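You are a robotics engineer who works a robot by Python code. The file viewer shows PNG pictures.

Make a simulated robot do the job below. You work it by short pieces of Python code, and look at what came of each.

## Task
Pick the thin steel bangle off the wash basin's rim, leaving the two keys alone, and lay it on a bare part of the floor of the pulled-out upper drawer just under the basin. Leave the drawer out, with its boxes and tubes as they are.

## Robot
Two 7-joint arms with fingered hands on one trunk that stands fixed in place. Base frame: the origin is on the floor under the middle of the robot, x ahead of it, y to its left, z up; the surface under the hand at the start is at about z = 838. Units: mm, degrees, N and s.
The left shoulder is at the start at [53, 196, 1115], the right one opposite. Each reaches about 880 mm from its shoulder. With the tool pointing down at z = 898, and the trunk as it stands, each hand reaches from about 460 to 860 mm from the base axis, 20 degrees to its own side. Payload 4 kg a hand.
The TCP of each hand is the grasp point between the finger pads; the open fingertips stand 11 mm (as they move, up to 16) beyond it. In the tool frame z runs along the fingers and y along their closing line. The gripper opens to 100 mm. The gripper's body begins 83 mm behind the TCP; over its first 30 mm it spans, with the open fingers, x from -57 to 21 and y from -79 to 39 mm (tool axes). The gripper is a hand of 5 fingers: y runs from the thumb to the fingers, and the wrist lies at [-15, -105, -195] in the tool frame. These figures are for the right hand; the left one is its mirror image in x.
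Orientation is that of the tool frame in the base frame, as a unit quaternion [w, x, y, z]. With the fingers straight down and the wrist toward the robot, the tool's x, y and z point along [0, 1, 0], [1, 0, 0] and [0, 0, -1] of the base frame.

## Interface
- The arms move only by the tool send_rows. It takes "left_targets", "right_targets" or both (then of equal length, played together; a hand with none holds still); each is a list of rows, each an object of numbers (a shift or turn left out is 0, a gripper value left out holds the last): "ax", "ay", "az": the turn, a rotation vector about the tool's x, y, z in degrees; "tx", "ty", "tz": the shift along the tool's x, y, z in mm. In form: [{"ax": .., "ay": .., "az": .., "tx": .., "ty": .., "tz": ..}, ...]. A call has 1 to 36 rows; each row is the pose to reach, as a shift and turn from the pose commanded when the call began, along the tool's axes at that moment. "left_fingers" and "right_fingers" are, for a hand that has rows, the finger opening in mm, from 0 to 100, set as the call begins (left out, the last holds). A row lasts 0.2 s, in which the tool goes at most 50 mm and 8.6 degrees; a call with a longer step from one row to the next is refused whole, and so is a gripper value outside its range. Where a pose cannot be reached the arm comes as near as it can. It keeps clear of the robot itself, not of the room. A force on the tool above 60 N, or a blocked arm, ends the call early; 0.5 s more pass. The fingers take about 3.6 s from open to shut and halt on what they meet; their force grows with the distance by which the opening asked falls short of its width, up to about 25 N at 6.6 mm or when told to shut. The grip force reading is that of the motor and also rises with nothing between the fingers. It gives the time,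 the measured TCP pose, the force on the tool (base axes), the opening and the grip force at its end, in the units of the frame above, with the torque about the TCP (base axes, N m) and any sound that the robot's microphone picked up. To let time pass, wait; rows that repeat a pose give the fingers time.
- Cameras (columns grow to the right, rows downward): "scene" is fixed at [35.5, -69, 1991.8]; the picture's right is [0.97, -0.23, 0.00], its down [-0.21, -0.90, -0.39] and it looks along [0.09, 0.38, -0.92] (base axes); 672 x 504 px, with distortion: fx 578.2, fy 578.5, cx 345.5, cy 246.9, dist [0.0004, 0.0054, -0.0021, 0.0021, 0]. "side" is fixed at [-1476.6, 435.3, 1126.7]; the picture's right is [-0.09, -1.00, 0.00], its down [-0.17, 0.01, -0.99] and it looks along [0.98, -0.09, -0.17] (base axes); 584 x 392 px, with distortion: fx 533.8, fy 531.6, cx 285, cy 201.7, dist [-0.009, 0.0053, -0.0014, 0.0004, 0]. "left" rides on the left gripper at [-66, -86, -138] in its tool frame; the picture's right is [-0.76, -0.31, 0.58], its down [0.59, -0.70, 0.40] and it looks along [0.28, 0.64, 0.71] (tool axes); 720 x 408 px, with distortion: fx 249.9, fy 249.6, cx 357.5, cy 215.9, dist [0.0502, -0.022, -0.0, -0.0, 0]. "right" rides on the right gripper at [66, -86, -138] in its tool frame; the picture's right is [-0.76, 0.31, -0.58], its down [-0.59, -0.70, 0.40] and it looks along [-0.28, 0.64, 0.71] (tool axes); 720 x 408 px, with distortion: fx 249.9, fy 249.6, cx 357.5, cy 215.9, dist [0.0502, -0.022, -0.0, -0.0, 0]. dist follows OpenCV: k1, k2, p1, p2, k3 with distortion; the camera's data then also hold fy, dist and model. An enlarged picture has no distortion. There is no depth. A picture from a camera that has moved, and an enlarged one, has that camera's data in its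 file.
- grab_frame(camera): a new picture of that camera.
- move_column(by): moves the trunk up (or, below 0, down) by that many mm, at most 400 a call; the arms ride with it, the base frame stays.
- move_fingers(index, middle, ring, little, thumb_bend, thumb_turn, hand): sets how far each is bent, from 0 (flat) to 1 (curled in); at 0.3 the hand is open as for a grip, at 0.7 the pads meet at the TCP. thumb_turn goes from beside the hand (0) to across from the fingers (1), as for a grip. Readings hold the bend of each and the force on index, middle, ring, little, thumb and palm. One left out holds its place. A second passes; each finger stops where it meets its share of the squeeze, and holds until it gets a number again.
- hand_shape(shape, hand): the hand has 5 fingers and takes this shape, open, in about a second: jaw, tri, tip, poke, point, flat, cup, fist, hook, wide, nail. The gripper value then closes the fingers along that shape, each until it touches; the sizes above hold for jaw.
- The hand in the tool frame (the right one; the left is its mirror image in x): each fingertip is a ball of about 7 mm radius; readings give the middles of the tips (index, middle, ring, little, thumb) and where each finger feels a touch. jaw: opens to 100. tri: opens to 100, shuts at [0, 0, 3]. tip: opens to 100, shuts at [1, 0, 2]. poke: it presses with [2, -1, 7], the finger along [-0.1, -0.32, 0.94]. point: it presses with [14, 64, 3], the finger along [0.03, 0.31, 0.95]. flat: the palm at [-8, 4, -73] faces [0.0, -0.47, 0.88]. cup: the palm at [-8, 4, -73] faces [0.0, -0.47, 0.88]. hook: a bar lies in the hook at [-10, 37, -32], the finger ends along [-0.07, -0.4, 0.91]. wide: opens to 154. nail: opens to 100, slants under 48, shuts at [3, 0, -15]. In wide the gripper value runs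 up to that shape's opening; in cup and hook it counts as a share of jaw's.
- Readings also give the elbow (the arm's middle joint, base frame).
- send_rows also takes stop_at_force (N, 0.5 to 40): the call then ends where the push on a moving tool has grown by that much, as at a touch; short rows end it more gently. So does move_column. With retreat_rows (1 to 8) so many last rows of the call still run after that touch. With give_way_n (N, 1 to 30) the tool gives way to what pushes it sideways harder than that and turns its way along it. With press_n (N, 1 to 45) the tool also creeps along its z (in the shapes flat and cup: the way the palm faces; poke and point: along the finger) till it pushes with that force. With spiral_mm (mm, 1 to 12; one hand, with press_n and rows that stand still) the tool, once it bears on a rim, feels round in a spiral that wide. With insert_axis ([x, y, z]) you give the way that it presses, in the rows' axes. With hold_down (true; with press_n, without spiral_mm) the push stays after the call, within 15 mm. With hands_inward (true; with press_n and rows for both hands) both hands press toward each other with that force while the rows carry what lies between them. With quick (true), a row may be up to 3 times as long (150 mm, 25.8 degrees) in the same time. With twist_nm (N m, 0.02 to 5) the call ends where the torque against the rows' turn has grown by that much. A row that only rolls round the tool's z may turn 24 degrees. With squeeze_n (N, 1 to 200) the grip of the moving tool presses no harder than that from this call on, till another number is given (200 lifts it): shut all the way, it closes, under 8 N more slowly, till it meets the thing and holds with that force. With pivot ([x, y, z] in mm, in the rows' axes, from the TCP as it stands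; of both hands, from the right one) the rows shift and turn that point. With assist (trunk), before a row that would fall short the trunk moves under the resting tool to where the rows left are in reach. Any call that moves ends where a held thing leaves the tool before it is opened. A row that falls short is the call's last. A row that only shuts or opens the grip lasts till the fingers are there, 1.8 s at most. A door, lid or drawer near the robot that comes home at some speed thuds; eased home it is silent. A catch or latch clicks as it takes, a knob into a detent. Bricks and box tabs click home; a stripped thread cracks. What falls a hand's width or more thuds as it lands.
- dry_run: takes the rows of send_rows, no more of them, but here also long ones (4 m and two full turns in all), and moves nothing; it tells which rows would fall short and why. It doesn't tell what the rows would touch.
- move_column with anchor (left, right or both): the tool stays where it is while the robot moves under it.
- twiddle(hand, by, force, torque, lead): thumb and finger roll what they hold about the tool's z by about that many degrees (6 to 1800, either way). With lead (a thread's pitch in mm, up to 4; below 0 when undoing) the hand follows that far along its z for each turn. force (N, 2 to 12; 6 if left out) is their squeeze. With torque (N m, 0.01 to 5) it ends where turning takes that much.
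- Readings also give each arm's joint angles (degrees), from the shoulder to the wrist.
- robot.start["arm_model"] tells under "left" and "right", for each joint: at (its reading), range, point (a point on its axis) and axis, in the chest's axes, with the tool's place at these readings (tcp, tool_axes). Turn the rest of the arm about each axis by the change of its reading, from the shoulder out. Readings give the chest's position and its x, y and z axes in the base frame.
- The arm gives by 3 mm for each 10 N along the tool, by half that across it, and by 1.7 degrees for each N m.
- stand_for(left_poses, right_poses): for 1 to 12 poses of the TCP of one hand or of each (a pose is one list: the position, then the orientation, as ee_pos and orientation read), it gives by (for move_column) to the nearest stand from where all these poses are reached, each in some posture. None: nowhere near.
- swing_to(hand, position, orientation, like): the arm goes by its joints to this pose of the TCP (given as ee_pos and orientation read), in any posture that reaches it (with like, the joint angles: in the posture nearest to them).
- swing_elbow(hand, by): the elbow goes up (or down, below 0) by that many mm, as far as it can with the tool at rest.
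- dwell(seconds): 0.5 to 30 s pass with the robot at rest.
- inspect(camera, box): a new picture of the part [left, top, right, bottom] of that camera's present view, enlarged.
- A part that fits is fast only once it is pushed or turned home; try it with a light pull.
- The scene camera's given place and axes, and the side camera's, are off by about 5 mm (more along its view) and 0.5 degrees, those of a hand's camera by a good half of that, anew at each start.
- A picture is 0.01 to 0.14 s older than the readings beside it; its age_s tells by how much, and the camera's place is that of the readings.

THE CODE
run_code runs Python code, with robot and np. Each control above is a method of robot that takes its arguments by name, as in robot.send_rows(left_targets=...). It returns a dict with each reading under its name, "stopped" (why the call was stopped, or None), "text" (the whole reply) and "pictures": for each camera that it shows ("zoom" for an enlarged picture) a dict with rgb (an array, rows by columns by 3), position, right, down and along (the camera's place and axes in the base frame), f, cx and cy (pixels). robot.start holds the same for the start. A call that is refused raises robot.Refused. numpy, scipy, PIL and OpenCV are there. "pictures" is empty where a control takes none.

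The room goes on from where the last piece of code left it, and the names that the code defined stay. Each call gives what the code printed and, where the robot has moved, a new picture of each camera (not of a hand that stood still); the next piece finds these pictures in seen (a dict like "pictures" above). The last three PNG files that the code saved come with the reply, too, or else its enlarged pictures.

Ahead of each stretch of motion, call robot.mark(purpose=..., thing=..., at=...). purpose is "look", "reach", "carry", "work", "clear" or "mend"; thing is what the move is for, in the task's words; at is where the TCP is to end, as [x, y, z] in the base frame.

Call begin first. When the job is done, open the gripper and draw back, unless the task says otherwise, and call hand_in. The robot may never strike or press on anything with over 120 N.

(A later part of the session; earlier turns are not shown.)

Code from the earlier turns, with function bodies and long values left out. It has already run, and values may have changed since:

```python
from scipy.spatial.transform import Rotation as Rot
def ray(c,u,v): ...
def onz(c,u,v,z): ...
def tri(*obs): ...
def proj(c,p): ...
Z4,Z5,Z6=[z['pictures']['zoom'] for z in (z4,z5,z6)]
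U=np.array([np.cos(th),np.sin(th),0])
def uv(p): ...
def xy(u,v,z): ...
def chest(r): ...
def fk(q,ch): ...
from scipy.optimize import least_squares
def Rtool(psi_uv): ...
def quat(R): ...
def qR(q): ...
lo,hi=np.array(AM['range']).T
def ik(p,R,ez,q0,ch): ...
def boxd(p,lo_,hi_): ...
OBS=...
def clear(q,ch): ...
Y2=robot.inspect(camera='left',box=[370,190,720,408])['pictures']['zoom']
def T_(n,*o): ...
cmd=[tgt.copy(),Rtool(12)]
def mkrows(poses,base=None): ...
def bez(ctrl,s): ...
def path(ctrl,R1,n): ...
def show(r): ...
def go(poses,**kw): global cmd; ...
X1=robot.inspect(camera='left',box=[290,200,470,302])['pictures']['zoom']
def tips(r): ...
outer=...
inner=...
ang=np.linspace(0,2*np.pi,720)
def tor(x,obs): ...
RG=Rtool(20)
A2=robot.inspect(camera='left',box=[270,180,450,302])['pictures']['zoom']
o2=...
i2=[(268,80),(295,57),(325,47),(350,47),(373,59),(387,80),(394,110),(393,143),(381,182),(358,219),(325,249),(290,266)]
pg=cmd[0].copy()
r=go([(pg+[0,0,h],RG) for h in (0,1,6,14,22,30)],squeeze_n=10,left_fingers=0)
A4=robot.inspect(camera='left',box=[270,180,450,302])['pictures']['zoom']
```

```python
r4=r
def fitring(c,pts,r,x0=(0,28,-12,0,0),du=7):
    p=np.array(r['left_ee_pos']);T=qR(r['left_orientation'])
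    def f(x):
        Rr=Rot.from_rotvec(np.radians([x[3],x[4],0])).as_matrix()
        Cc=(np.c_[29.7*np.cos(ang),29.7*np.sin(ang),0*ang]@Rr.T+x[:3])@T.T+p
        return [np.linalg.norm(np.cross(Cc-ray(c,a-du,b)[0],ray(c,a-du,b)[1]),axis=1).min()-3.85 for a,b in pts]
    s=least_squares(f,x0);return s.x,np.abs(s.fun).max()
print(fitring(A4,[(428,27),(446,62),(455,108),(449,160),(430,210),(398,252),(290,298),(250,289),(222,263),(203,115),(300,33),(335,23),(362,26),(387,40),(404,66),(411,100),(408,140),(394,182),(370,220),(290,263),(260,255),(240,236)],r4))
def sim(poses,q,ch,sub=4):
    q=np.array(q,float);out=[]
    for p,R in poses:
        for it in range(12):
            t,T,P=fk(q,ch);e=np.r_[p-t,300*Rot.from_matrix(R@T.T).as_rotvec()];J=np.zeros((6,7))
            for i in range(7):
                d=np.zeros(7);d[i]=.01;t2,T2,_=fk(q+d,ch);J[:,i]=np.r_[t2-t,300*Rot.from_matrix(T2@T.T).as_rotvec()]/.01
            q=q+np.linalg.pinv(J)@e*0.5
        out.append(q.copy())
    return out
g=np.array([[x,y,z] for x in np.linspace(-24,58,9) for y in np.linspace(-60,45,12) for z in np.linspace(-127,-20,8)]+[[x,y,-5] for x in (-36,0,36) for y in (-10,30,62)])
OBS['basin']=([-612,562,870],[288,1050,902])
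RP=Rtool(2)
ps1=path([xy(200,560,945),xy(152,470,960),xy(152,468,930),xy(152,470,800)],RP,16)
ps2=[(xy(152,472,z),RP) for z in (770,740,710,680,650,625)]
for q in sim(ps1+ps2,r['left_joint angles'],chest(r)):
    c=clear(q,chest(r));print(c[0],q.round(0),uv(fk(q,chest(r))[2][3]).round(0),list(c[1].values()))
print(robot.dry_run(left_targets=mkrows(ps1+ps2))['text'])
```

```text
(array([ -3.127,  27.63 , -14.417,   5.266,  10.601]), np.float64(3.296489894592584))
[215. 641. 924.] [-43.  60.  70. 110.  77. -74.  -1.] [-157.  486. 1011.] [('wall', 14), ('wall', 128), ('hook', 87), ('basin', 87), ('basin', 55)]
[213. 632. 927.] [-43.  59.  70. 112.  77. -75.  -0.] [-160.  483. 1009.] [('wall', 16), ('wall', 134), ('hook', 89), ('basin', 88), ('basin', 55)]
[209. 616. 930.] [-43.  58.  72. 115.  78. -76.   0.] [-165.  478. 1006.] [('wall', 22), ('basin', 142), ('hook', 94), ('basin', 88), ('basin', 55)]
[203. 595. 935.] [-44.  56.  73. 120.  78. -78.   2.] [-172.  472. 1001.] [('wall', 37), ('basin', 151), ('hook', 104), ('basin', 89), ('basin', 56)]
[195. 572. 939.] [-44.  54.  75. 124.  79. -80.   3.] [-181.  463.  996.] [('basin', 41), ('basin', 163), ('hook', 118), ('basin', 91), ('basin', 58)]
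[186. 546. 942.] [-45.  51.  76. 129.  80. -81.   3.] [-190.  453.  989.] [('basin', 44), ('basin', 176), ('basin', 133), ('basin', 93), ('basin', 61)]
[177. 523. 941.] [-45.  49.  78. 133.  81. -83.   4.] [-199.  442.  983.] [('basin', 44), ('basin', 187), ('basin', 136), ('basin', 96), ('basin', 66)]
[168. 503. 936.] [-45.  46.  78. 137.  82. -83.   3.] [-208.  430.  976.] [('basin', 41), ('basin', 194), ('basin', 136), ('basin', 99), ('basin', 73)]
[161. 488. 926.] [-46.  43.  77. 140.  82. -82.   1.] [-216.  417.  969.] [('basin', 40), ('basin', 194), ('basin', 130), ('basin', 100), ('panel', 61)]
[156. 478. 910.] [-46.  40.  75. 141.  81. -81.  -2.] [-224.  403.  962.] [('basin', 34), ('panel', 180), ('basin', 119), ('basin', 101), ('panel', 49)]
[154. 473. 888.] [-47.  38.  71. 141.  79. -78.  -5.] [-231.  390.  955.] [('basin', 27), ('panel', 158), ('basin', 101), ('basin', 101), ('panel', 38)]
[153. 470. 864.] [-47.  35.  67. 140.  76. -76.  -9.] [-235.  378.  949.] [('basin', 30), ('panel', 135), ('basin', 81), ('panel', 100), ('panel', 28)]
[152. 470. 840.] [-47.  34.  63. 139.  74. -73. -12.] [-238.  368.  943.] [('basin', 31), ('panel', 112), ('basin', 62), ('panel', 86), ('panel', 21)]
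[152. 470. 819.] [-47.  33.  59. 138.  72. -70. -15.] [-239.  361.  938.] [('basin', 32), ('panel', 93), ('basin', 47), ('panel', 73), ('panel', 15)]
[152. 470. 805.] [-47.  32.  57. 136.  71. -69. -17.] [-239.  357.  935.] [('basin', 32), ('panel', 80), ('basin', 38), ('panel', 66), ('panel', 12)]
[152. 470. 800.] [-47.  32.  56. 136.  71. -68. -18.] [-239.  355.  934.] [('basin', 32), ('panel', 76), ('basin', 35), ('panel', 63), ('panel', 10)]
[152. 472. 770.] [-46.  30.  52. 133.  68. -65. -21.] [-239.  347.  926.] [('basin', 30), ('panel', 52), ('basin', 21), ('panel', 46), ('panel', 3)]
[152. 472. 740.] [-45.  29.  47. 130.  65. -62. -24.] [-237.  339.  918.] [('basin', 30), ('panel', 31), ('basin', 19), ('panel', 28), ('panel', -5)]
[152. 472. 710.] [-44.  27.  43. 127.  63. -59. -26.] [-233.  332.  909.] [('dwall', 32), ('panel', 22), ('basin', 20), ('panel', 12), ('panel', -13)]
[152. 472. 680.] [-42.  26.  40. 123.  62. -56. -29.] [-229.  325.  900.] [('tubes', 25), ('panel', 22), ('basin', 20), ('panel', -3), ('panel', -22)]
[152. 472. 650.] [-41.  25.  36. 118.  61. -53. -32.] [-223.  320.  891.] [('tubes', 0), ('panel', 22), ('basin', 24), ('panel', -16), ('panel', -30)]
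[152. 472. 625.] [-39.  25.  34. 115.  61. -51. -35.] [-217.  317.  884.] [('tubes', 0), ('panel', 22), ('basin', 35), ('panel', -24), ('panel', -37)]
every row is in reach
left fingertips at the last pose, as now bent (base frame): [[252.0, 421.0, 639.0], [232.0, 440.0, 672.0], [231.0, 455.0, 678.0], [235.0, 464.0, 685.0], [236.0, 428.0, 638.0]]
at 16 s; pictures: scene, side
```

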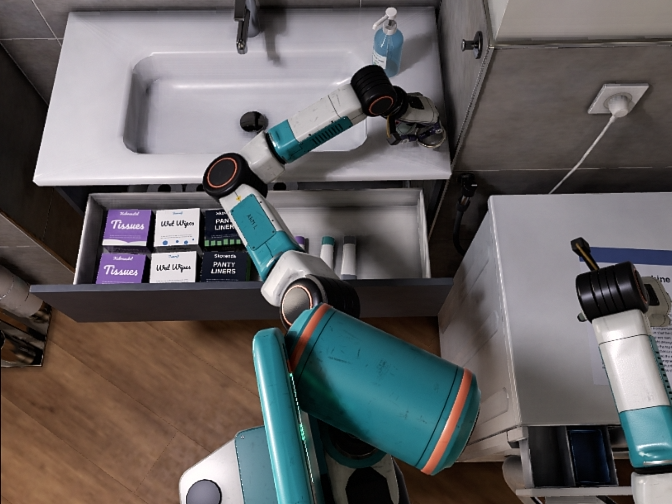

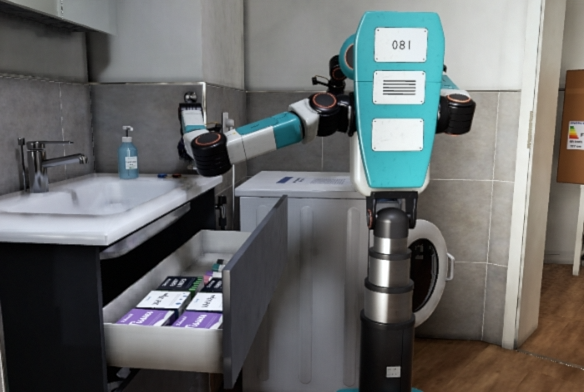

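```python
chh=chest(r);qn=np.array(r['left_joint angles'])
sv=cmd;cmd=[xy(210,508,1020),Rtool(12)]
pp=path([xy(210,610,1015),xy(215,643,945)],Rtool(15),10);cmd=sv
qq=sim(pp,[-51.0,62.4,90.1,131.5,89.2,-86.0,14.2],chh)[-1];print('pred',qq,'real [-43.7,62.1,73.0,107.5,82.3,-76.7,-6.9]')
qq=sim([(xy(215.4,642.5,899),Rtool(20))],[-43.7,62.1,73.0,107.5,82.3,-76.7,-6.9],chh)[-1];print('pred',qq,'real [-43.8,58.9,66.7,109.5,76.4,-70.4,-2.0]')
RP=Rtool(3)
for zt,ez in [(940,1035),(900,1030)]:
    tg=xy(158,471,zt)
    q1,e=ik(tg,RP,ez,[-60,46,87,139,94,-76,-7],chh);print('swing',q1,e)
    for s in np.linspace(0,1,9):
        q=qn+(q1-qn)*s;c=clear(q,chh);print('  ',c[0],'tilt',np.degrees(np.arccos(-fk(q,chh)[1][2,2])).round(1),list(c[1].values()))
    for q in sim([(xy(158,471,z),RP) for z in np.linspace(zt,625,10)],q1,chh):
        c=clear(q,chh);print(c[0],q.round(0),uv(fk(q,chh)[2][3]).round(0),list(c[1].values()))
```

```text
pred [-52.617  63.021  77.418 107.686  85.251 -71.868  -6.22 ] real [-43.7,62.1,73.0,107.5,82.3,-76.7,-6.9]
pred [-44.689  59.015  66.879 109.777  76.378 -69.769  -1.435] real [-43.8,58.9,66.7,109.5,76.4,-70.4,-2.0]
swing [-62.68   45.457  86.256 140.552  91.085 -71.485  -2.668] 2.8421709430404007e-13
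code21:12: RuntimeWarning: invalid value encountered in arccos
  q=qn+(q1-qn)*s;c=clear(q,chh);print('  ',c[0],'tilt',np.degrees(np.arccos(-fk(q,chh)[1][2,2])).round(1),list(c[1].values()))
   [216. 645. 922.] tilt nan [('wall', 13), ('wall', 126), ('hook', 87), ('basin', 87), ('basin', 55)]
   [211. 624. 924.] tilt 0.5 [('wall', 19), ('basin', 133), ('hook', 95), ('basin', 88), ('basin', 58)]
   [205. 603. 926.] tilt 1.1 [('basin', 28), ('basin', 139), ('hook', 105), ('basin', 91), ('basin', 63)]
   [199. 582. 929.] tilt 1.4 [('basin', 31), ('basin', 147), ('hook', 116), ('basin', 96), ('basin', 70)]
   [192. 560. 932.] tilt 1.5 [('basin', 33), ('basin', 157), ('basin', 120), ('basin', 103), ('basin', 77)]
   [184. 538. 934.] tilt 1.4 [('basin', 36), ('basin', 169), ('basin', 124), ('basin', 110), ('basin', 85)]
   [176. 516. 937.] tilt 1.1 [('basin', 40), ('basin', 182), ('basin', 130), ('basin', 119), ('basin', 94)]
   [167. 494. 939.] tilt 0.5 [('basin', 49), ('basin', 195), ('basin', 137), ('basin', 130), ('basin', 105)]
   [158. 471. 940.] tilt nan [('basin', 65), ('panel', 209), ('basin', 147), ('basin', 141), ('basin', 116)]
[158. 471. 940.] [-63.  45.  86. 141.  91. -71.  -3.] [-244.  421. 1035.] [('basin', 65), ('panel', 209), ('basin', 147), ('basin', 141), ('basin', 116)]
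[158. 471. 905.] [-63.  43.  79. 141.  86. -67.  -5.] [-250.  411. 1029.] [('basin', 38), ('panel', 175), ('basin', 115), ('basin', 130), ('panel', 114)]
[158. 471. 870.] [-63.  42.  72. 140.  81. -62.  -6.] [-254.  403. 1023.] [('basin', 30), ('panel', 141), ('basin', 85), ('basin', 120), ('panel', 106)]
[158. 471. 835.] [-62.  41.  64. 138.  76. -58.  -8.] [-255.  398. 1016.] [('basin', 30), ('panel', 108), ('basin', 57), ('basin', 99), ('panel', 99)]
[158. 471. 800.] [-61.  41.  57. 136.  71. -53.  -9.] [-254.  395. 1008.] [('basin', 30), ('panel', 76), ('basin', 35), ('basin', 71), ('panel', 90)]
[158. 471. 765.] [-60.  41.  50. 133.  67. -49. -11.] [-252.  393.  998.] [('basin', 30), ('panel', 47), ('basin', 23), ('basin', 48), ('panel', 80)]
[158. 471. 730.] [-58.  40.  44. 129.  64. -45. -12.] [-247.  392.  987.] [('dwall', 32), ('panel', 24), ('basin', 21), ('basin', 32), ('panel', 69)]
[158. 471. 695.] [-55.  40.  37. 125.  61. -42. -14.] [-241.  390.  974.] [('dwall', 26), ('panel', 19), ('basin', 23), ('basin', 29), ('panel', 56)]
[158. 471. 660.] [-52.  40.  31. 120.  60. -38. -16.] [-234.  389.  960.] [('tubes', 7), ('panel', 19), ('basin', 24), ('basin', 30), ('panel', 42)]
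[158. 471. 625.] [-48.  40.  26. 115.  59. -35. -19.] [-225.  387.  945.] [('tubes', 5), ('panel', 19), ('basin', 37), ('panel', 38), ('panel', 27)]
swing [-63.427  43.253  78.033 140.546  85.288 -65.687  -4.903] 2.8421709430404007e-13
   [216. 645. 922.] tilt nan [('wall', 13), ('wall', 126), ('hook', 87), ('basin', 87), ('basin', 55)]
   [211. 624. 916.] tilt nan [('basin', 19), ('basin', 126), ('hook', 98), ('basin', 85), ('basin', 58)]
   [204. 604. 912.] tilt nan [('basin', 14), ('basin', 125), ('basin', 102), ('basin', 86), ('basin', 63)]
   [198. 583. 908.] tilt 0.2 [('basin', 10), ('basin', 128), ('basin', 98), ('basin', 89), ('basin', 70)]
   [190. 561. 905.] tilt 0.2 [('basin', 7), ('basin', 134), ('basin', 95), ('basin', 93), ('basin', 78)]
   [183. 539. 903.] tilt 0.2 [('basin', 5), ('basin', 143), ('basin', 94), ('basin', 100), ('basin', 87)]
   [175. 517. 901.] tilt nan [('basin', 5), ('basin', 154), ('basin', 96), ('basin', 108), ('basin', 97)]
   [167. 494. 900.] tilt nan [('basin', 19), ('basin', 168), ('basin', 102), ('basin', 118), ('basin', 108)]
   [158. 471. 900.] tilt nan [('basin', 35), ('panel', 170), ('basin', 111), ('basin', 130), ('panel', 115)]
[158. 471. 900.] [-63.  43.  78. 141.  85. -66.  -5.] [-251.  410. 1030.] [('basin', 35), ('panel', 170), ('basin', 111), ('basin', 130), ('panel', 115)]
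[158. 471. 869.] [-63.  42.  72. 140.  81. -62.  -6.] [-254.  404. 1025.] [('basin', 30), ('panel', 141), ('basin', 84), ('basin', 121), ('panel', 108)]
[158. 471. 839.] [-63.  41.  65. 138.  76. -58.  -8.] [-255.  400. 1019.] [('basin', 30), ('panel', 112), ('basin', 60), ('basin', 102), ('panel', 102)]
[158. 471. 808.] [-62.  41.  59. 137.  72. -54.  -9.] [-255.  397. 1012.] [('basin', 30), ('panel', 83), ('basin', 40), ('basin', 78), ('panel', 94)]
[158. 471. 778.] [-61.  41.  53. 134.  69. -50. -10.] [-253.  395. 1004.] [('basin', 30), ('panel', 57), ('basin', 26), ('basin', 55), ('panel', 86)]
[158. 471. 747.] [-59.  41.  47. 131.  65. -47. -11.] [-250.  394.  995.] [('basin', 30), ('panel', 34), ('basin', 21), ('basin', 38), ('panel', 77)]
[158. 471. 717.] [-57.  41.  41. 128.  63. -44. -13.] [-245.  393.  984.] [('dwall', 27), ('panel', 20), ('basin', 21), ('basin', 30), ('panel', 66)]
[158. 471. 686.] [-54.  41.  36. 124.  61. -40. -14.] [-240.  391.  972.] [('dwall', 26), ('panel', 19), ('basin', 23), ('basin', 29), ('panel', 54)]
[158. 471. 656.] [-52.  40.  31. 120.  59. -37. -16.] [-233.  390.  960.] [('tubes', 5), ('panel', 19), ('basin', 25), ('basin', 31), ('panel', 42)]
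[158. 471. 625.] [-49.  40.  26. 115.  59. -34. -18.] [-225.  389.  947.] [('tubes', 5), ('panel', 19), ('basin', 37), ('panel', 40), ('panel', 29)]
at 16 s; pictures: none, as the robot has not moved
```

```python
def jac(q,ch):
    t,T,P=fk(q,ch);J=np.zeros((6,7))
    for i in range(7):
        d=np.zeros(7);d[i]=.01;t2,T2,_=fk(q+d,ch);J[:,i]=np.r_[t2-t,300*Rot.from_matrix(T2@T.T).as_rotvec()]/.01
    return t,T,J
def sim2(poses,q,ch):
    q=np.array(q,float);out=[];m=0.1*(hi-lo)
    for p,R in poses:
        for it in range(10):
            t,T,J=jac(q,ch);e=np.r_[p-t,300*Rot.from_matrix(R@T.T).as_rotvec()];Jp=np.linalg.pinv(J)
            b=np.maximum(lo+m-q,0)-np.maximum(q-hi+m,0)
            q=q+Jp@e*0.5+(np.eye(7)-Jp@J)@b*0.1
        out.append(q.copy())
    return out
for dz in (60,100,140,180):
  for anchor in (0,1):
    c2=(chh[0]+[0,0,dz],chh[1]);sv=cmd
    if anchor: qs=sim2([(cmd[0]+[0,0,h],RG) for h in np.linspace(dz,0,5)],qn,c2)[-1]
    else: qs=qn;cmd=[cmd[0]+[0,0,dz],cmd[1]]
    z0=cmd[0][2]
    pp=path([xy(200,560,z0+15),xy(158,470,z0+20),xy(158,470,930),xy(158,471,800)],RP,10)+[(xy(158,472,z),RP) for z in (760,720,680,650,625)];cmd=sv
    Q=[qs]+sim2(pp,qs,c2);cl=[clear(q,c2)[1] for q in Q]
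    print(dz,anchor,Q[-1].round(0),'maxq4',max(q[3] for q in Q).round(0),uv(fk(Q[-1],c2)[2][3]).round(0),{k:min((c[k][1],c[k][0]) for c in cl) for k in cl[0]})
```

```text
60 0 [-33.  22.  29. 104.  59. -46. -42.] maxq4 140.0 [-194.  305.  918.] {'hand': (5, 'tubes'), 'cam': (20, 'panel'), 'wrist': (20, 'basin'), 'fore': (-22, 'panel'), 'elbow': (-1, 'panel')}
60 1 [-33.  22.  29. 104.  59. -46. -41.] maxq4 139.0 [-194.  306.  918.] {'hand': (5, 'tubes'), 'cam': (20, 'panel'), 'wrist': (20, 'basin'), 'fore': (-21, 'panel'), 'elbow': (0, 'panel')}
100 0 [-31.  22.  25.  97.  62. -41. -47.] maxq4 139.0 [-181.  307.  949.] {'hand': (5, 'tubes'), 'cam': (20, 'panel'), 'wrist': (20, 'basin'), 'fore': (-3, 'panel'), 'elbow': (28, 'panel')}
100 1 [-31.  23.  24.  97.  62. -40. -46.] maxq4 136.0 [-183.  311.  951.] {'hand': (5, 'tubes'), 'cam': (20, 'panel'), 'wrist': (20, 'basin'), 'fore': (0, 'panel'), 'elbow': (30, 'panel')}
140 0 [-27.  23.  21.  88.  66. -36. -53.] maxq4 138.0 [-165.  312.  979.] {'hand': (5, 'tubes'), 'cam': (20, 'panel'), 'wrist': (20, 'basin'), 'fore': (12, 'panel'), 'elbow': (57, 'panel')}
140 1 [-28.  25.  19.  88.  67. -34. -51.] maxq4 133.0 [-168.  322.  986.] {'hand': (5, 'tubes'), 'cam': (20, 'panel'), 'wrist': (20, 'basin'), 'fore': (18, 'panel'), 'elbow': (62, 'panel')}
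180 0 [-23.  23.  17.  78.  72. -32. -62.] maxq4 136.0 [-143.  316. 1008.] {'hand': (5, 'tubes'), 'cam': (20, 'panel'), 'wrist': (20, 'basin'), 'fore': (23, 'panel'), 'elbow': (86, 'panel')}
180 1 [-24.  27.  12.  78.  76. -28. -60.] maxq4 129.0 [-148.  335. 1019.] {'hand': (5, 'tubes'), 'cam': (20, 'panel'), 'wrist': (20, 'basin'), 'fore': (28, 'basin'), 'elbow': (96, 'panel')}
at 16 s; pictures: none, as the robot has not moved
```

```python
robot.mark(purpose='carry',thing='steel bangle',at=cmd[0].round(0).tolist())
r=robot.move_column(by=170,anchor='left');show(r);print(r['text'][:300])
```

```text
stopped None t 18.7 uv [216.  643.9 919.8] elbow [-169.  474. 1153.]
  left_ee_pos [345.7, 584.6, 919.8]
  left_orientation [-0.001, 0.657, 0.754, 0.0]
  left_ft_force [-1.0, -0.1, -0.3]
  left_moment [0.01, 0.01, -0.02]
  left_grip_width 1.5
  left_finger_force 9.7
  left_shape nail
  left_bend [0.78, 1.0, 1.0, 1.0, 0.47, 1.0]
  left_finger forces [9.5, 0.0, 0.1, 0.0, 9.5, 0.0]
  left_fingertips [[-7.6, 6.9, -15.5], [8.0, -15.2, -48.6], [22.3, -18.8, -55.3], [32.1, -17.3, -61.5], [-4.7, -9.7, -14.5]]
  left_touch [[-7.2, 3.2, -15.2], None, None, None, [-6.2, -4.7, -14.8]]
  left_joint angles [-41.1, 58.5, 38.7, 99.0, 68.8, -49.0, -4.1]
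  left_elbow [-66.1, 499.0, 1153.0]
  chest position [7.5, 0.2, 1286.3]
t: 18.7
left_ee_pos: [345.7, 584.6, 919.8]
left_orientation: [-0.001, 0.657, 0.754, 0.0]
left_ft_force: [-1.0, -0.1, -0.3]
left_moment: [0.01, 0.01, -0.02]
left_grip_width: 1.5
left_finger_force: 9.7
left_shape: nail
left_bend: [0.78, 1.0, 1.0, 1.0, 0.47, 1.0]
left_finger forces: [9.5, 0.0, 0.1, 0.0
at 19 s; pictures: scene, right, side
```

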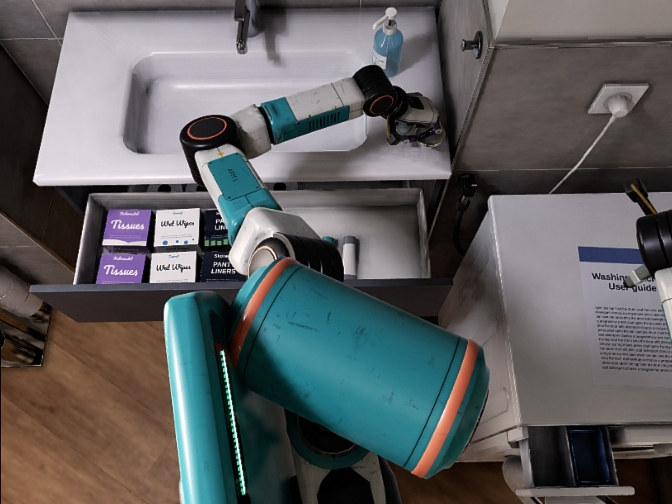

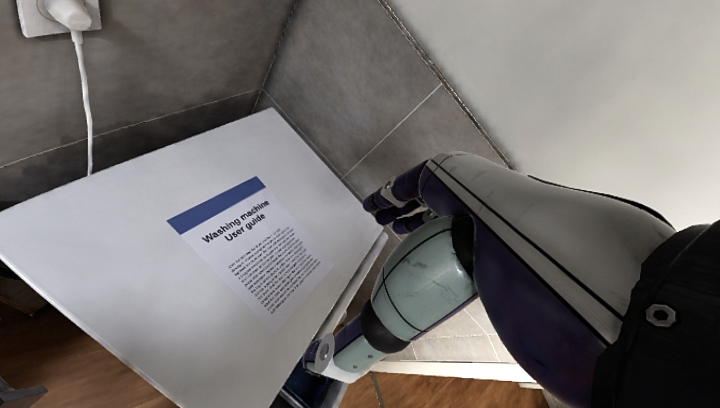

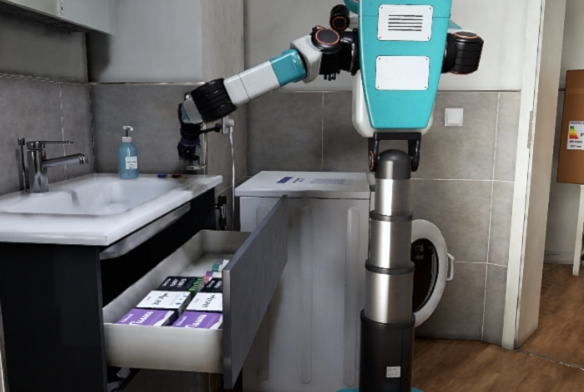

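```python
B0=robot.inspect(camera='left',box=[270,170,450,292])['pictures']['zoom']
cmd=[np.array(r['left_ee_pos']),RG]
ps1=path([xy(200,560,945),xy(158,468,955),xy(158,468,930),xy(158,471,880),xy(158,471,770)],RP,18)
ps2=[(xy(158,472,z),RP) for z in (740,710,680,650,625)]
Q=sim2(ps1+ps2,r['left_joint angles'],chest(r));cl=[clear(q,chest(r)) for q in Q]
for q,c in zip(Q,cl): print(c[0],q.round(0),list(c[1].values()))
d=robot.dry_run(left_targets=mkrows(ps1+ps2));print(d['text'][:60])
if min(v[1] for c in cl[1:18] for v in c[1].values())>=12 and d['text'].startswith('every'):
    robot.mark(purpose='carry',thing='steel bangle',at=xy(158,471,770).round(0).tolist())
    r=go(ps1)
```

```text
[215. 641. 921.] [-41.  58.  39. 100.  68. -49.  -3.] [('wall', 14), ('wall', 128), ('hook', 88), ('hook', 111), ('basin', 184)]
[213. 631. 923.] [-42.  57.  40. 102.  67. -50.  -2.] [('wall', 16), ('basin', 132), ('hook', 90), ('hook', 114), ('basin', 184)]
[210. 616. 927.] [-44.  56.  41. 106.  66. -51.  -1.] [('wall', 22), ('basin', 139), ('hook', 95), ('hook', 121), ('basin', 183)]
[204. 595. 932.] [-45.  53.  43. 110.  64. -53.  -0.] [('basin', 35), ('basin', 149), ('hook', 104), ('hook', 133), ('basin', 182)]
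[197. 571. 936.] [-45.  50.  44. 116.  62. -56.   0.] [('basin', 39), ('basin', 161), ('hook', 119), ('hook', 149), ('basin', 180)]
[188. 546. 939.] [-46.  46.  45. 121.  60. -58.   1.] [('basin', 42), ('basin', 175), ('basin', 131), ('hook', 168), ('basin', 180)]
[180. 523. 939.] [-46.  43.  46. 125.  59. -60.  -0.] [('basin', 42), ('basin', 186), ('basin', 135), ('basin', 178), ('basin', 182)]
[172. 503. 935.] [-47.  39.  45. 128.  58. -61.  -2.] [('basin', 39), ('basin', 194), ('basin', 136), ('basin', 179), ('panel', 181)]
[166. 488. 927.] [-46.  36.  44. 130.  57. -62.  -4.] [('basin', 39), ('basin', 197), ('basin', 132), ('basin', 178), ('panel', 171)]
[162. 479. 914.] [-46.  34.  43. 130.  56. -61.  -7.] [('basin', 36), ('panel', 183), ('basin', 123), ('basin', 171), ('panel', 162)]
[160. 474. 896.] [-46.  32.  40. 128.  56. -59. -11.] [('basin', 28), ('panel', 165), ('basin', 109), ('basin', 157), ('panel', 155)]
[159. 471. 875.] [-45.  31.  38. 126.  55. -57. -15.] [('basin', 27), ('panel', 144), ('basin', 91), ('basin', 137), ('panel', 148)]
[158. 471. 851.] [-44.  30.  35. 122.  55. -55. -18.] [('basin', 28), ('panel', 122), ('basin', 72), ('basin', 116), ('panel', 142)]
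[158. 471. 827.] [-43.  30.  32. 119.  55. -52. -22.] [('basin', 29), ('panel', 99), ('basin', 54), ('basin', 94), ('panel', 137)]
[158. 471. 804.] [-42.  29.  30. 115.  56. -49. -25.] [('basin', 30), ('panel', 79), ('basin', 39), ('basin', 76), ('panel', 132)]
[158. 471. 786.] [-41.  29.  28. 112.  56. -47. -28.] [('basin', 30), ('panel', 63), ('basin', 29), ('basin', 62), ('panel', 127)]
[158. 471. 774.] [-40.  29.  27. 110.  57. -46. -29.] [('basin', 30), ('panel', 54), ('basin', 25), ('basin', 53), ('panel', 125)]
[158. 471. 770.] [-40.  29.  26. 109.  57. -46. -30.] [('basin', 30), ('panel', 50), ('basin', 24), ('basin', 51), ('panel', 124)]
[158. 472. 740.] [-37.  29.  23. 104.  58. -42. -34.] [('basin', 29), ('panel', 30), ('basin', 20), ('basin', 35), ('panel', 115)]
[158. 472. 710.] [-35.  28.  21.  98.  59. -39. -38.] [('dwall', 26), ('panel', 20), ('basin', 21), ('basin', 28), ('panel', 106)]
[158. 472. 680.] [-32.  28.  18.  92.  62. -36. -42.] [('tubes', 25), ('panel', 20), ('basin', 22), ('basin', 28), ('panel', 97)]
[158. 472. 650.] [-29.  27.  15.  85.  65. -33. -48.] [('tubes', 5), ('panel', 20), ('basin', 26), ('basin', 32), ('panel', 87)]
[158. 472. 625.] [-26.  27.  13.  79.  70. -31. -55.] [('tubes', 5), ('panel', 20), ('basin', 36), ('panel', 27), ('panel', 79)]
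every row is in reach
left fingertips at the last pose, as n
stopped None t 22.6 uv [158.3 470.9 771.1] elbow [-225.  362. 1072.]
  left_ee_pos [253.1, 427.5, 771.1]
  left_orientation [-0.001, 0.759, 0.651, -0.001]
  left_ft_force [-0.1, -0.2, 0.4]
  left_moment [0.0, 0.02, 0.03]
  left_grip_width 1.5
  left_finger_force 10.1
  left_shape nail
  left_bend [0.78, 1.0, 1.0, 1.0, 0.47, 1.0]
  left_finger forces [9.6, 0.1, 0.1, 0.1, 9.5, 0.0]
  left_fingertips [[-7.6, 6.9, -15.5], [8.0, -15.2, -48.6], [22.3, -18.8, -55.3], [32.1, -17.3, -61.5], [-4.7, -9.7, -14.5]]
  left_touch [[-6.6, 2.7, -14.8], None, None, None, [-5.4, -5.5, -15.3]]
  left_joint angles [-43.0, 35.1, 23.2, 109.6, 57.0, -40.2, -23.5]
  left_elbow [-144.8, 400.6, 1072.1]
  chest position [7.5, 0.1, 1285.9]
at 23 s; pictures: scene, left, side, 044_zoom.png
```

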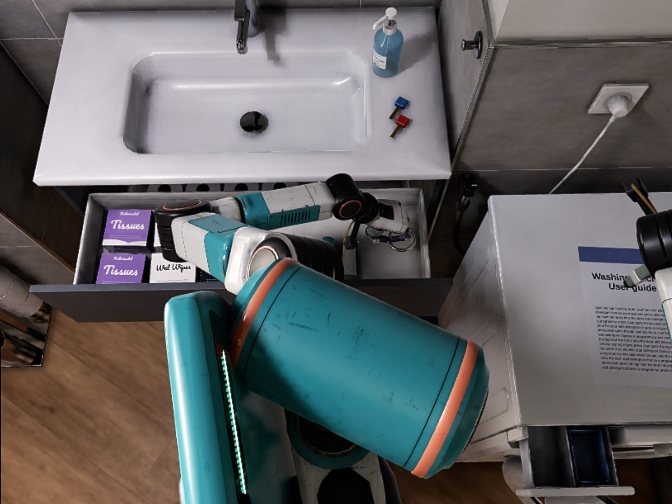

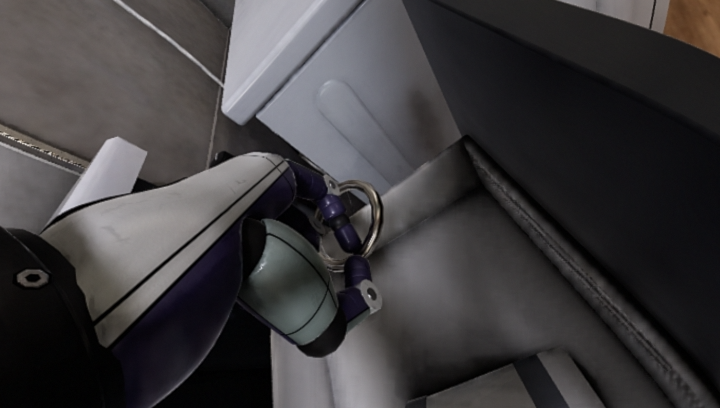

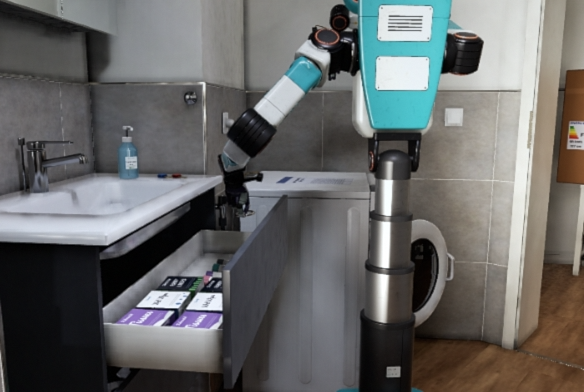

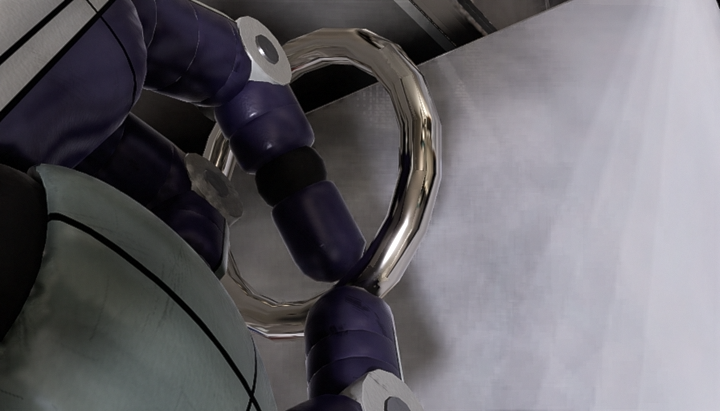

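```python
P5=dict(seen);r5=r
B1=robot.inspect(camera='left',box=[270,170,450,292])['pictures']['zoom']
B2=robot.inspect(camera='left',box=[370,120,610,256])['pictures']['zoom']
B3=robot.inspect(camera='side',box=[170,140,330,250])['pictures']['zoom']
```

```text
at 23 s; pictures: 048_zoom.png, 049_zoom.png, 050_zoom.png
```

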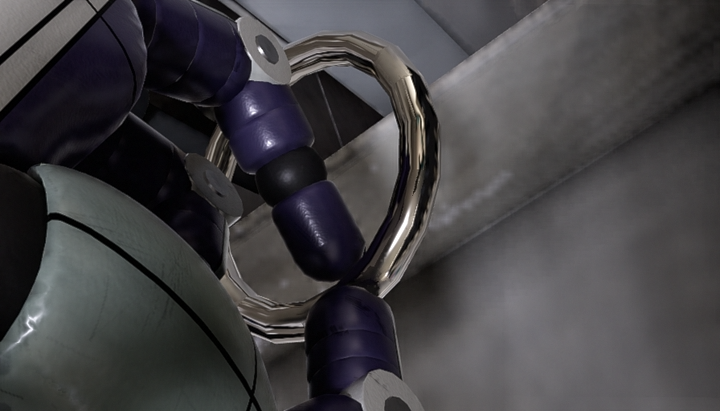

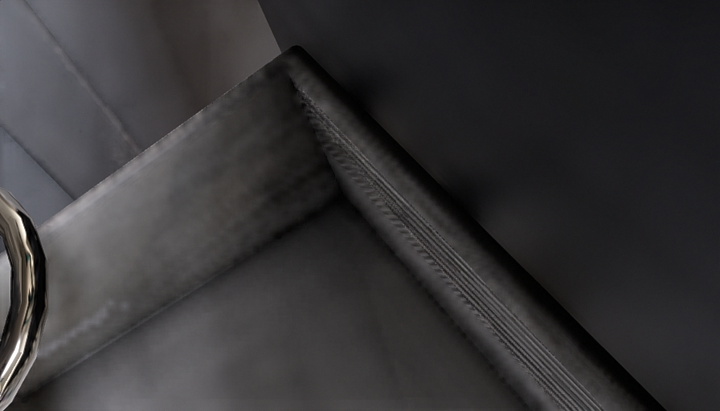

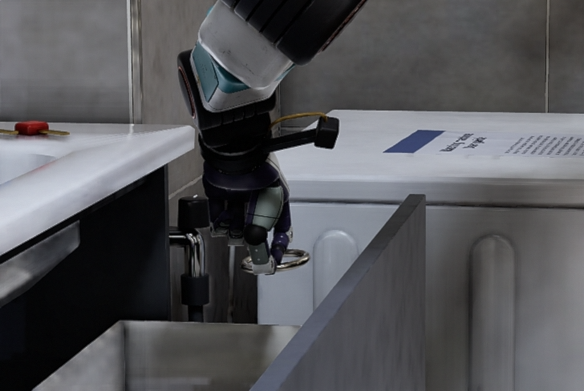

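```python
def onu(c,a,b,uu):
    o,d=ray(c,a,b);return uv(o+d*(uu-o@U)/(d@U))
print('wrist',onu(B3,177,70,60),'cam',onu(B3,340,122,75),'basin',onu(B3,195,135,287),'panel',onu(B3,410,194,282),'hand',onu(B3,203,185,140))
T_('floor front corner',(B2,345,196),(Y2,379,153),(Z6,492,250))
T_('tube end',(P5['left'],565,350),(Y2,462,379))
print(fitring(B1,[(290,45),(320,34),(356,33),(390,45),(418,74),(436,116),(441,165),(432,217),(411,263),(392,288),(275,343),(300,341),(297,81),(322,68),(348,64),(371,75),(389,99),(398,130),(398,170),(388,210),(290,304),(260,298),(240,277),(230,245)],r5))
```

```text
wrist [ 60.    519.595 978.455] cam [ 75.    379.787 933.51 ] basin [287.    559.976 893.022] panel [282.    344.537 838.674] hand [140.    517.716 865.898]
floor front corner [246.8 360.6 629.9] [0.5, 0.3, 0.8]
tube end [ 81.5 394.7 616.6] [1.2, 1.2]
(array([ -4.171,  26.765, -15.356,  -3.723,  -6.311]), np.float64(0.6400274112631474))
at 23 s; pictures: none, as the robot has not moved
```

```python
robot.mark(purpose='carry',thing='steel bangle',at=xy(153,473,624).round(0).tolist())
r=go(path([xy(153,473,643)],RP,8))
if not r['stopped']:
    r=go([(xy(153,473,z),RP) for z in (639,635,632,629,627,625,623,621,619,617,615)],stop_at_force=2)
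C1=robot.inspect(camera='left',box=[270,170,450,292])['pictures']['zoom']
```

```text
stopped None t 24.7 uv [152.7 473.5 643.7] elbow [-178.  357. 1029.]
  left_ee_pos [248.2, 431.2, 643.7]
  left_orientation [-0.001, 0.759, 0.651, -0.001]
  left_ft_force [0.2, 0.1, -0.9]
  left_moment [0.0, 0.05, 0.01]
  left_grip_width 1.5
  left_finger_force 10.1
  left_shape nail
  left_bend [0.78, 1.0, 1.0, 1.0, 0.47, 1.0]
  left_finger forces [9.4, 0.0, 0.0, 0.0, 9.5, 0.2]
  left_fingertips [[-7.6, 6.9, -15.5], [8.0, -15.2, -48.6], [22.3, -18.8, -55.3], [32.1, -17.3, -61.5], [-4.7, -9.7, -14.5]]
  left_touch [[-7.4, 3.4, -15.3], None, None, None, [-5.8, -5.0, -15.7]]
  left_joint angles [-30.5, 32.8, 8.8, 83.4, 69.4, -26.3, -45.2]
  left_elbow [-99.3, 386.7, 1028.6]
  chest position [7.8, 1.3, 1285.4]
stopped stopped in row 11 (left hand): the force on the tool changed by as much as was asked; the commanded pose now lies on the row's line, as far along as the tool got t 27.7 uv [152.6 472.6 616.6] elbow [-161.  354. 1018.]
  left_ee_pos [247.9, 430.3, 616.6]
  left_orientation [-0.001, 0.759, 0.651, -0.001]
  left_ft_force [1.0, -0.9, 0.9]
  left_moment [0.03, 0.05, 0.0]
  left_grip_width 1.6
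  left_finger_force 10.2
  left_shape nail
  left_bend [0.78, 1.0, 1.0, 1.0, 0.47, 1.0]
  left_finger forces [10.6, 0.1, 0.1, 0.0, 10.5, 0.1]
  left_fingertips [[-7.6, 6.9, -15.5], [8.0, -15.2, -48.6], [22.3, -18.8, -55.3], [32.1, -17.3, -61.5], [-4.7, -9.7, -14.5]]
  left_touch [[-6.7, 3.0, -16.1], None, None, None, [-6.0, -5.5, -15.0]]
  left_joint angles [-26.6, 31.8, 6.1, 76.3, 75.7, -24.3, -53.5]
  left_elbow [-83.6, 379.8, 1017.5]
  chest position [7.6, 1.1, 1285.4]
at 28 s; pictures: scene, left, side, 053_zoom.png
```

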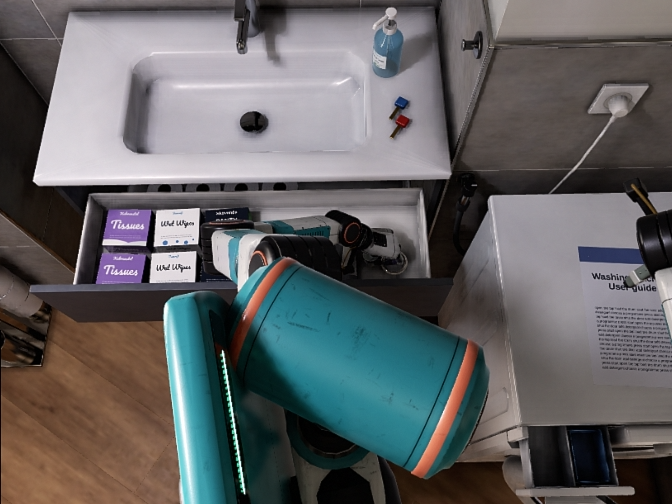

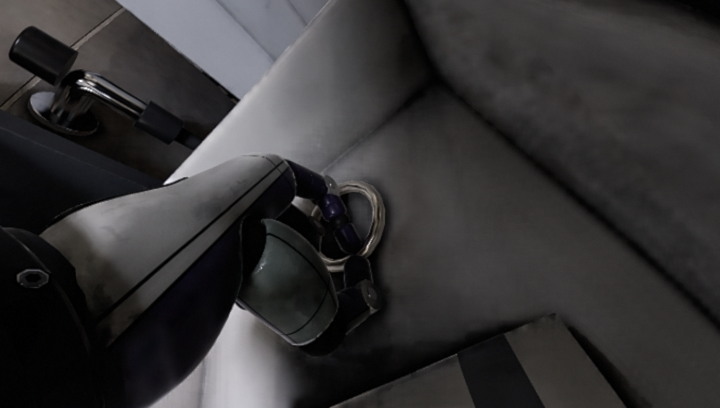

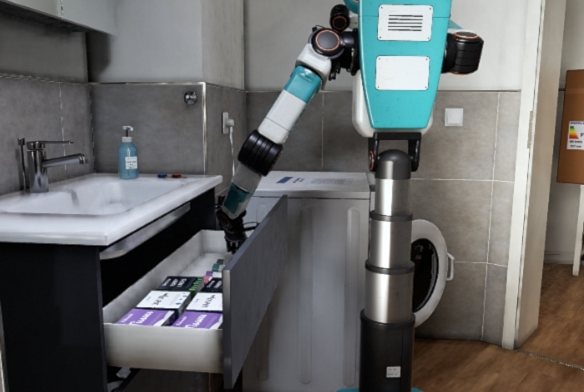

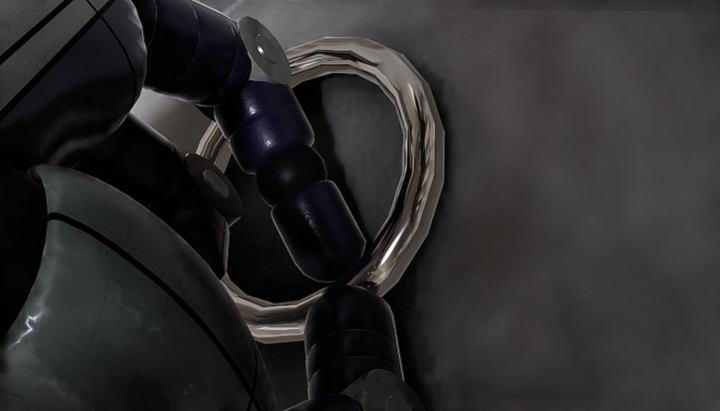

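```python
P6=dict(seen)
p,e=tri((P6['left'],436,79),(B2,345,196),(Y2,379,153),(Z6,492,250));print(uv(p),e)
print(fitring(C1,[(290,47),(325,37),(365,38),(402,54),(430,87),(444,130),(443,182),(427,235),(398,283),(268,343),(300,341),(300,82),(330,73),(355,74),(378,86),(396,110),(403,142),(400,178),(388,213),(280,303),(250,294),(230,277),(198,148)],r))
if p[2]>617:
    robot.mark(purpose='clear',thing='steel bangle',at=cmd[0].round(0).tolist())
    r=go([(cmd[0],RP)],left_fingers=20)
    C2=robot.inspect(camera='left',box=[270,170,450,292])['pictures']['zoom']
```

```text
[247.193 360.583 627.872] [0.9, 0.6, 0.3, 1.2]
(array([ -3.865,  27.984, -15.777,  -3.021,  -0.753]), np.float64(0.4074059098840661))
stopped None t 30.0 uv [152.2 474.3 616.3] elbow [-161.  352. 1014.]
  left_ee_pos [247.9, 432.1, 616.3]
  left_orientation [-0.001, 0.759, 0.651, -0.001]
  left_ft_force [-1.0, -0.1, 2.4]
  left_mean force [-0.11, -0.22, 1.7]
  left_moment [-0.03, -0.06, 0.01]
  left_grip_width 19.1
  left_finger_force 0.1
  left_shape nail
  left_bend [0.74, 0.93, 0.94, 0.97, 0.48, 1.0]
  left_finger forces [2.3, 0.0, 0.0, 0.0, 0.0, 0.1]
  left_fingertips [[-3.6, 16.4, -15.4], [7.8, -13.2, -34.9], [23.7, -17.0, -41.6], [32.7, -15.1, -51.6], [-3.6, -18.5, -15.4]]
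  left_touch [[-6.4, 14.2, -6.9], None, None, None, None]
  left_joint angles [-26.8, 31.8, 6.2, 76.4, 76.0, -24.3, -53.8]
  left_elbow [-84.4, 378.0, 1014.2]
  chest position [7.5, 1.1, 1285.4]
at 30 s; pictures: scene, left, side, 056_zoom.png
```

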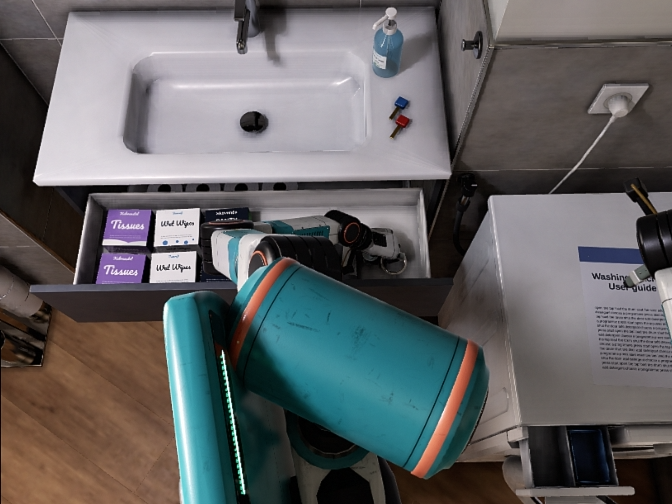

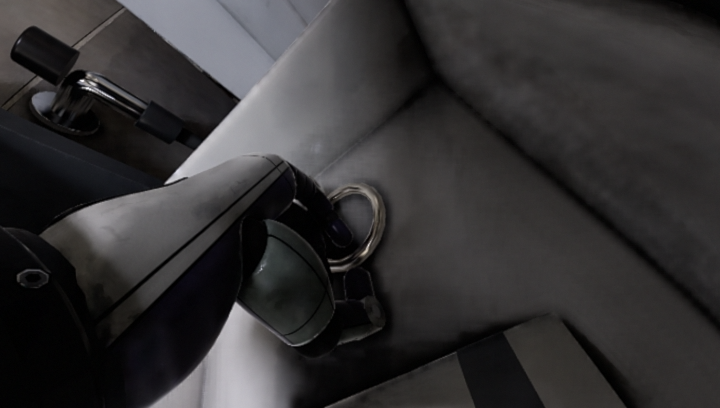

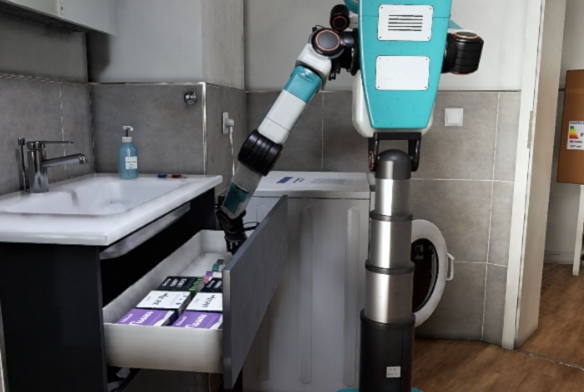

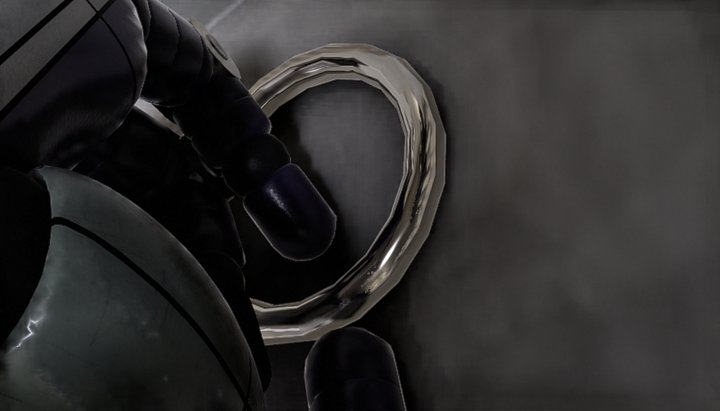

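```python
robot.mark(purpose='clear',thing='steel bangle',at=xy(153,471,970).round(0).tolist())
r=go([(xy(152.5,473,z),RP) for z in (622,636,660)])
if not r['stopped']:
    ps=path([xy(153,471,970)],RP,13)
    Q=sim2(ps,r['left_joint angles'],chest(r));cl=[clear(q,chest(r))[1] for q in Q]
    print({k:min((c[k][1],c[k][0]) for c in cl) for k in cl[0]})
    r=go(ps,left_fingers=100)
D1=robot.inspect(camera='scene',box=[300,80,480,300])['pictures']['zoom']
D2=robot.inspect(camera='side',box=[80,180,320,392])['pictures']['zoom']
D3=robot.inspect(camera='left',box=[370,190,720,408])['pictures']['zoom']
```

```text
stopped None t 31.1 uv [151.3 475.3 659.7] elbow [-186.  363. 1038.]
  left_ee_pos [247.2, 433.2, 659.7]
  left_orientation [-0.001, 0.759, 0.651, -0.002]
  left_ft_force [0.8, 0.0, -1.0]
  left_moment [-0.01, -0.02, 0.0]
  left_grip_width 20.8
  left_finger_force 0.0
  left_shape nail
  left_bend [0.72, 0.91, 0.93, 0.96, 0.48, 1.0]
  left_finger forces [0.0, 0.0, 0.0, 0.0, 0.0, 0.1]
  left_fingertips [[-3.9, 17.5, -13.2], [7.9, -12.4, -32.3], [23.4, -16.6, -40.2], [32.5, -16.7, -49.0], [-3.6, -18.5, -15.4]]
  left_joint angles [-32.6, 33.9, 10.0, 87.0, 66.8, -27.3, -40.9]
  left_elbow [-105.7, 393.7, 1038.5]
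  chest position [7.7, 1.3, 1285.4]
{'hand': (9, 'tubes'), 'cam': (21, 'panel'), 'wrist': (20, 'basin'), 'fore': (27, 'basin'), 'elbow': (113, 'panel')}
stopped None t 34.1 uv [154.7 472.3 971. ] elbow [-249.  379. 1112.]
  left_ee_pos [249.9, 429.6, 971.0]
  left_orientation [-0.002, 0.762, 0.648, -0.001]
  left_ft_force [-0.1, 0.0, 0.0]
  left_moment [0.03, 0.0, -0.03]
  left_grip_width 99.8
  left_finger_force 0.0
  left_shape nail
  left_bend [0.31, 0.91, 0.93, 0.96, 0.29, 0.98]
  left_finger forces [0.1, 0.0, 0.1, 0.0, 0.0, 0.1]
  left_fingertips [[-0.9, 55.4, -1.6], [7.9, -12.4, -32.3], [23.4, -16.6, -40.2], [32.5, -16.7, -49.0], [-0.1, -58.7, 2.7]]
  left_joint angles [-49.8, 37.2, 52.8, 134.0, 68.1, -66.8, -12.1]
  left_elbow [-164.2, 422.2, 1112.3]
  chest position [7.6, 1.3, 1285.7]
at 34 s; pictures: scene, left, side, 060_zoom.png, 061_zoom.png, 062_zoom.png
```

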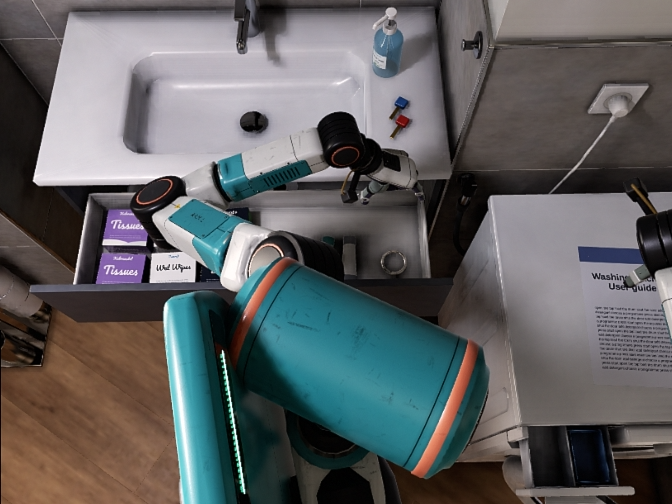

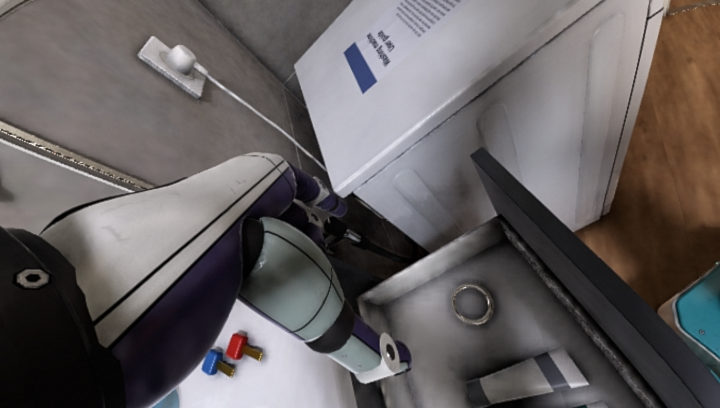

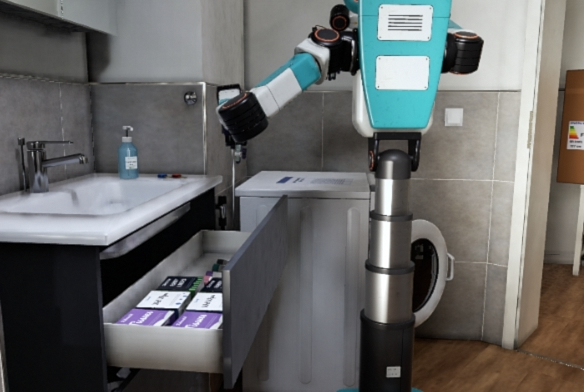

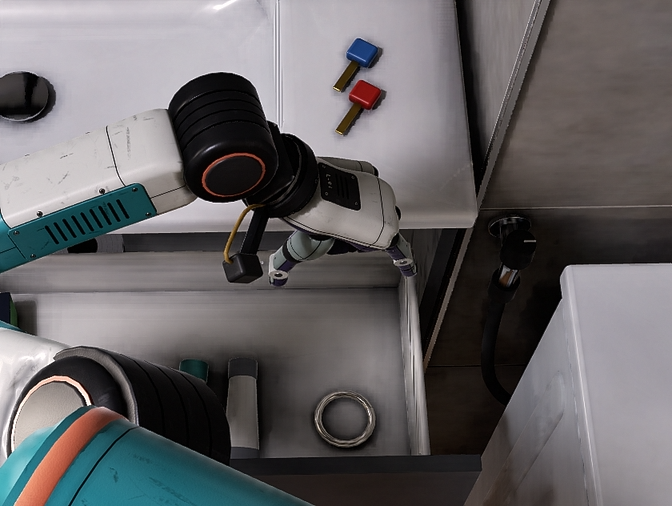

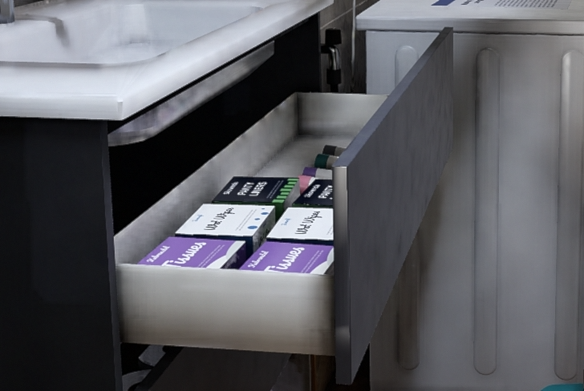

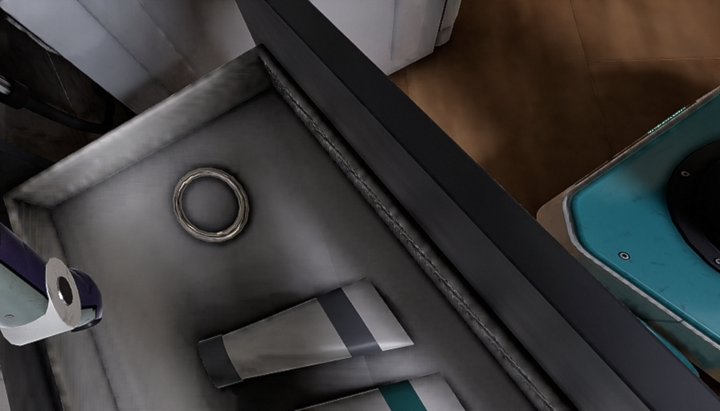

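Request:
hand_in()

```text
Handed in.
```

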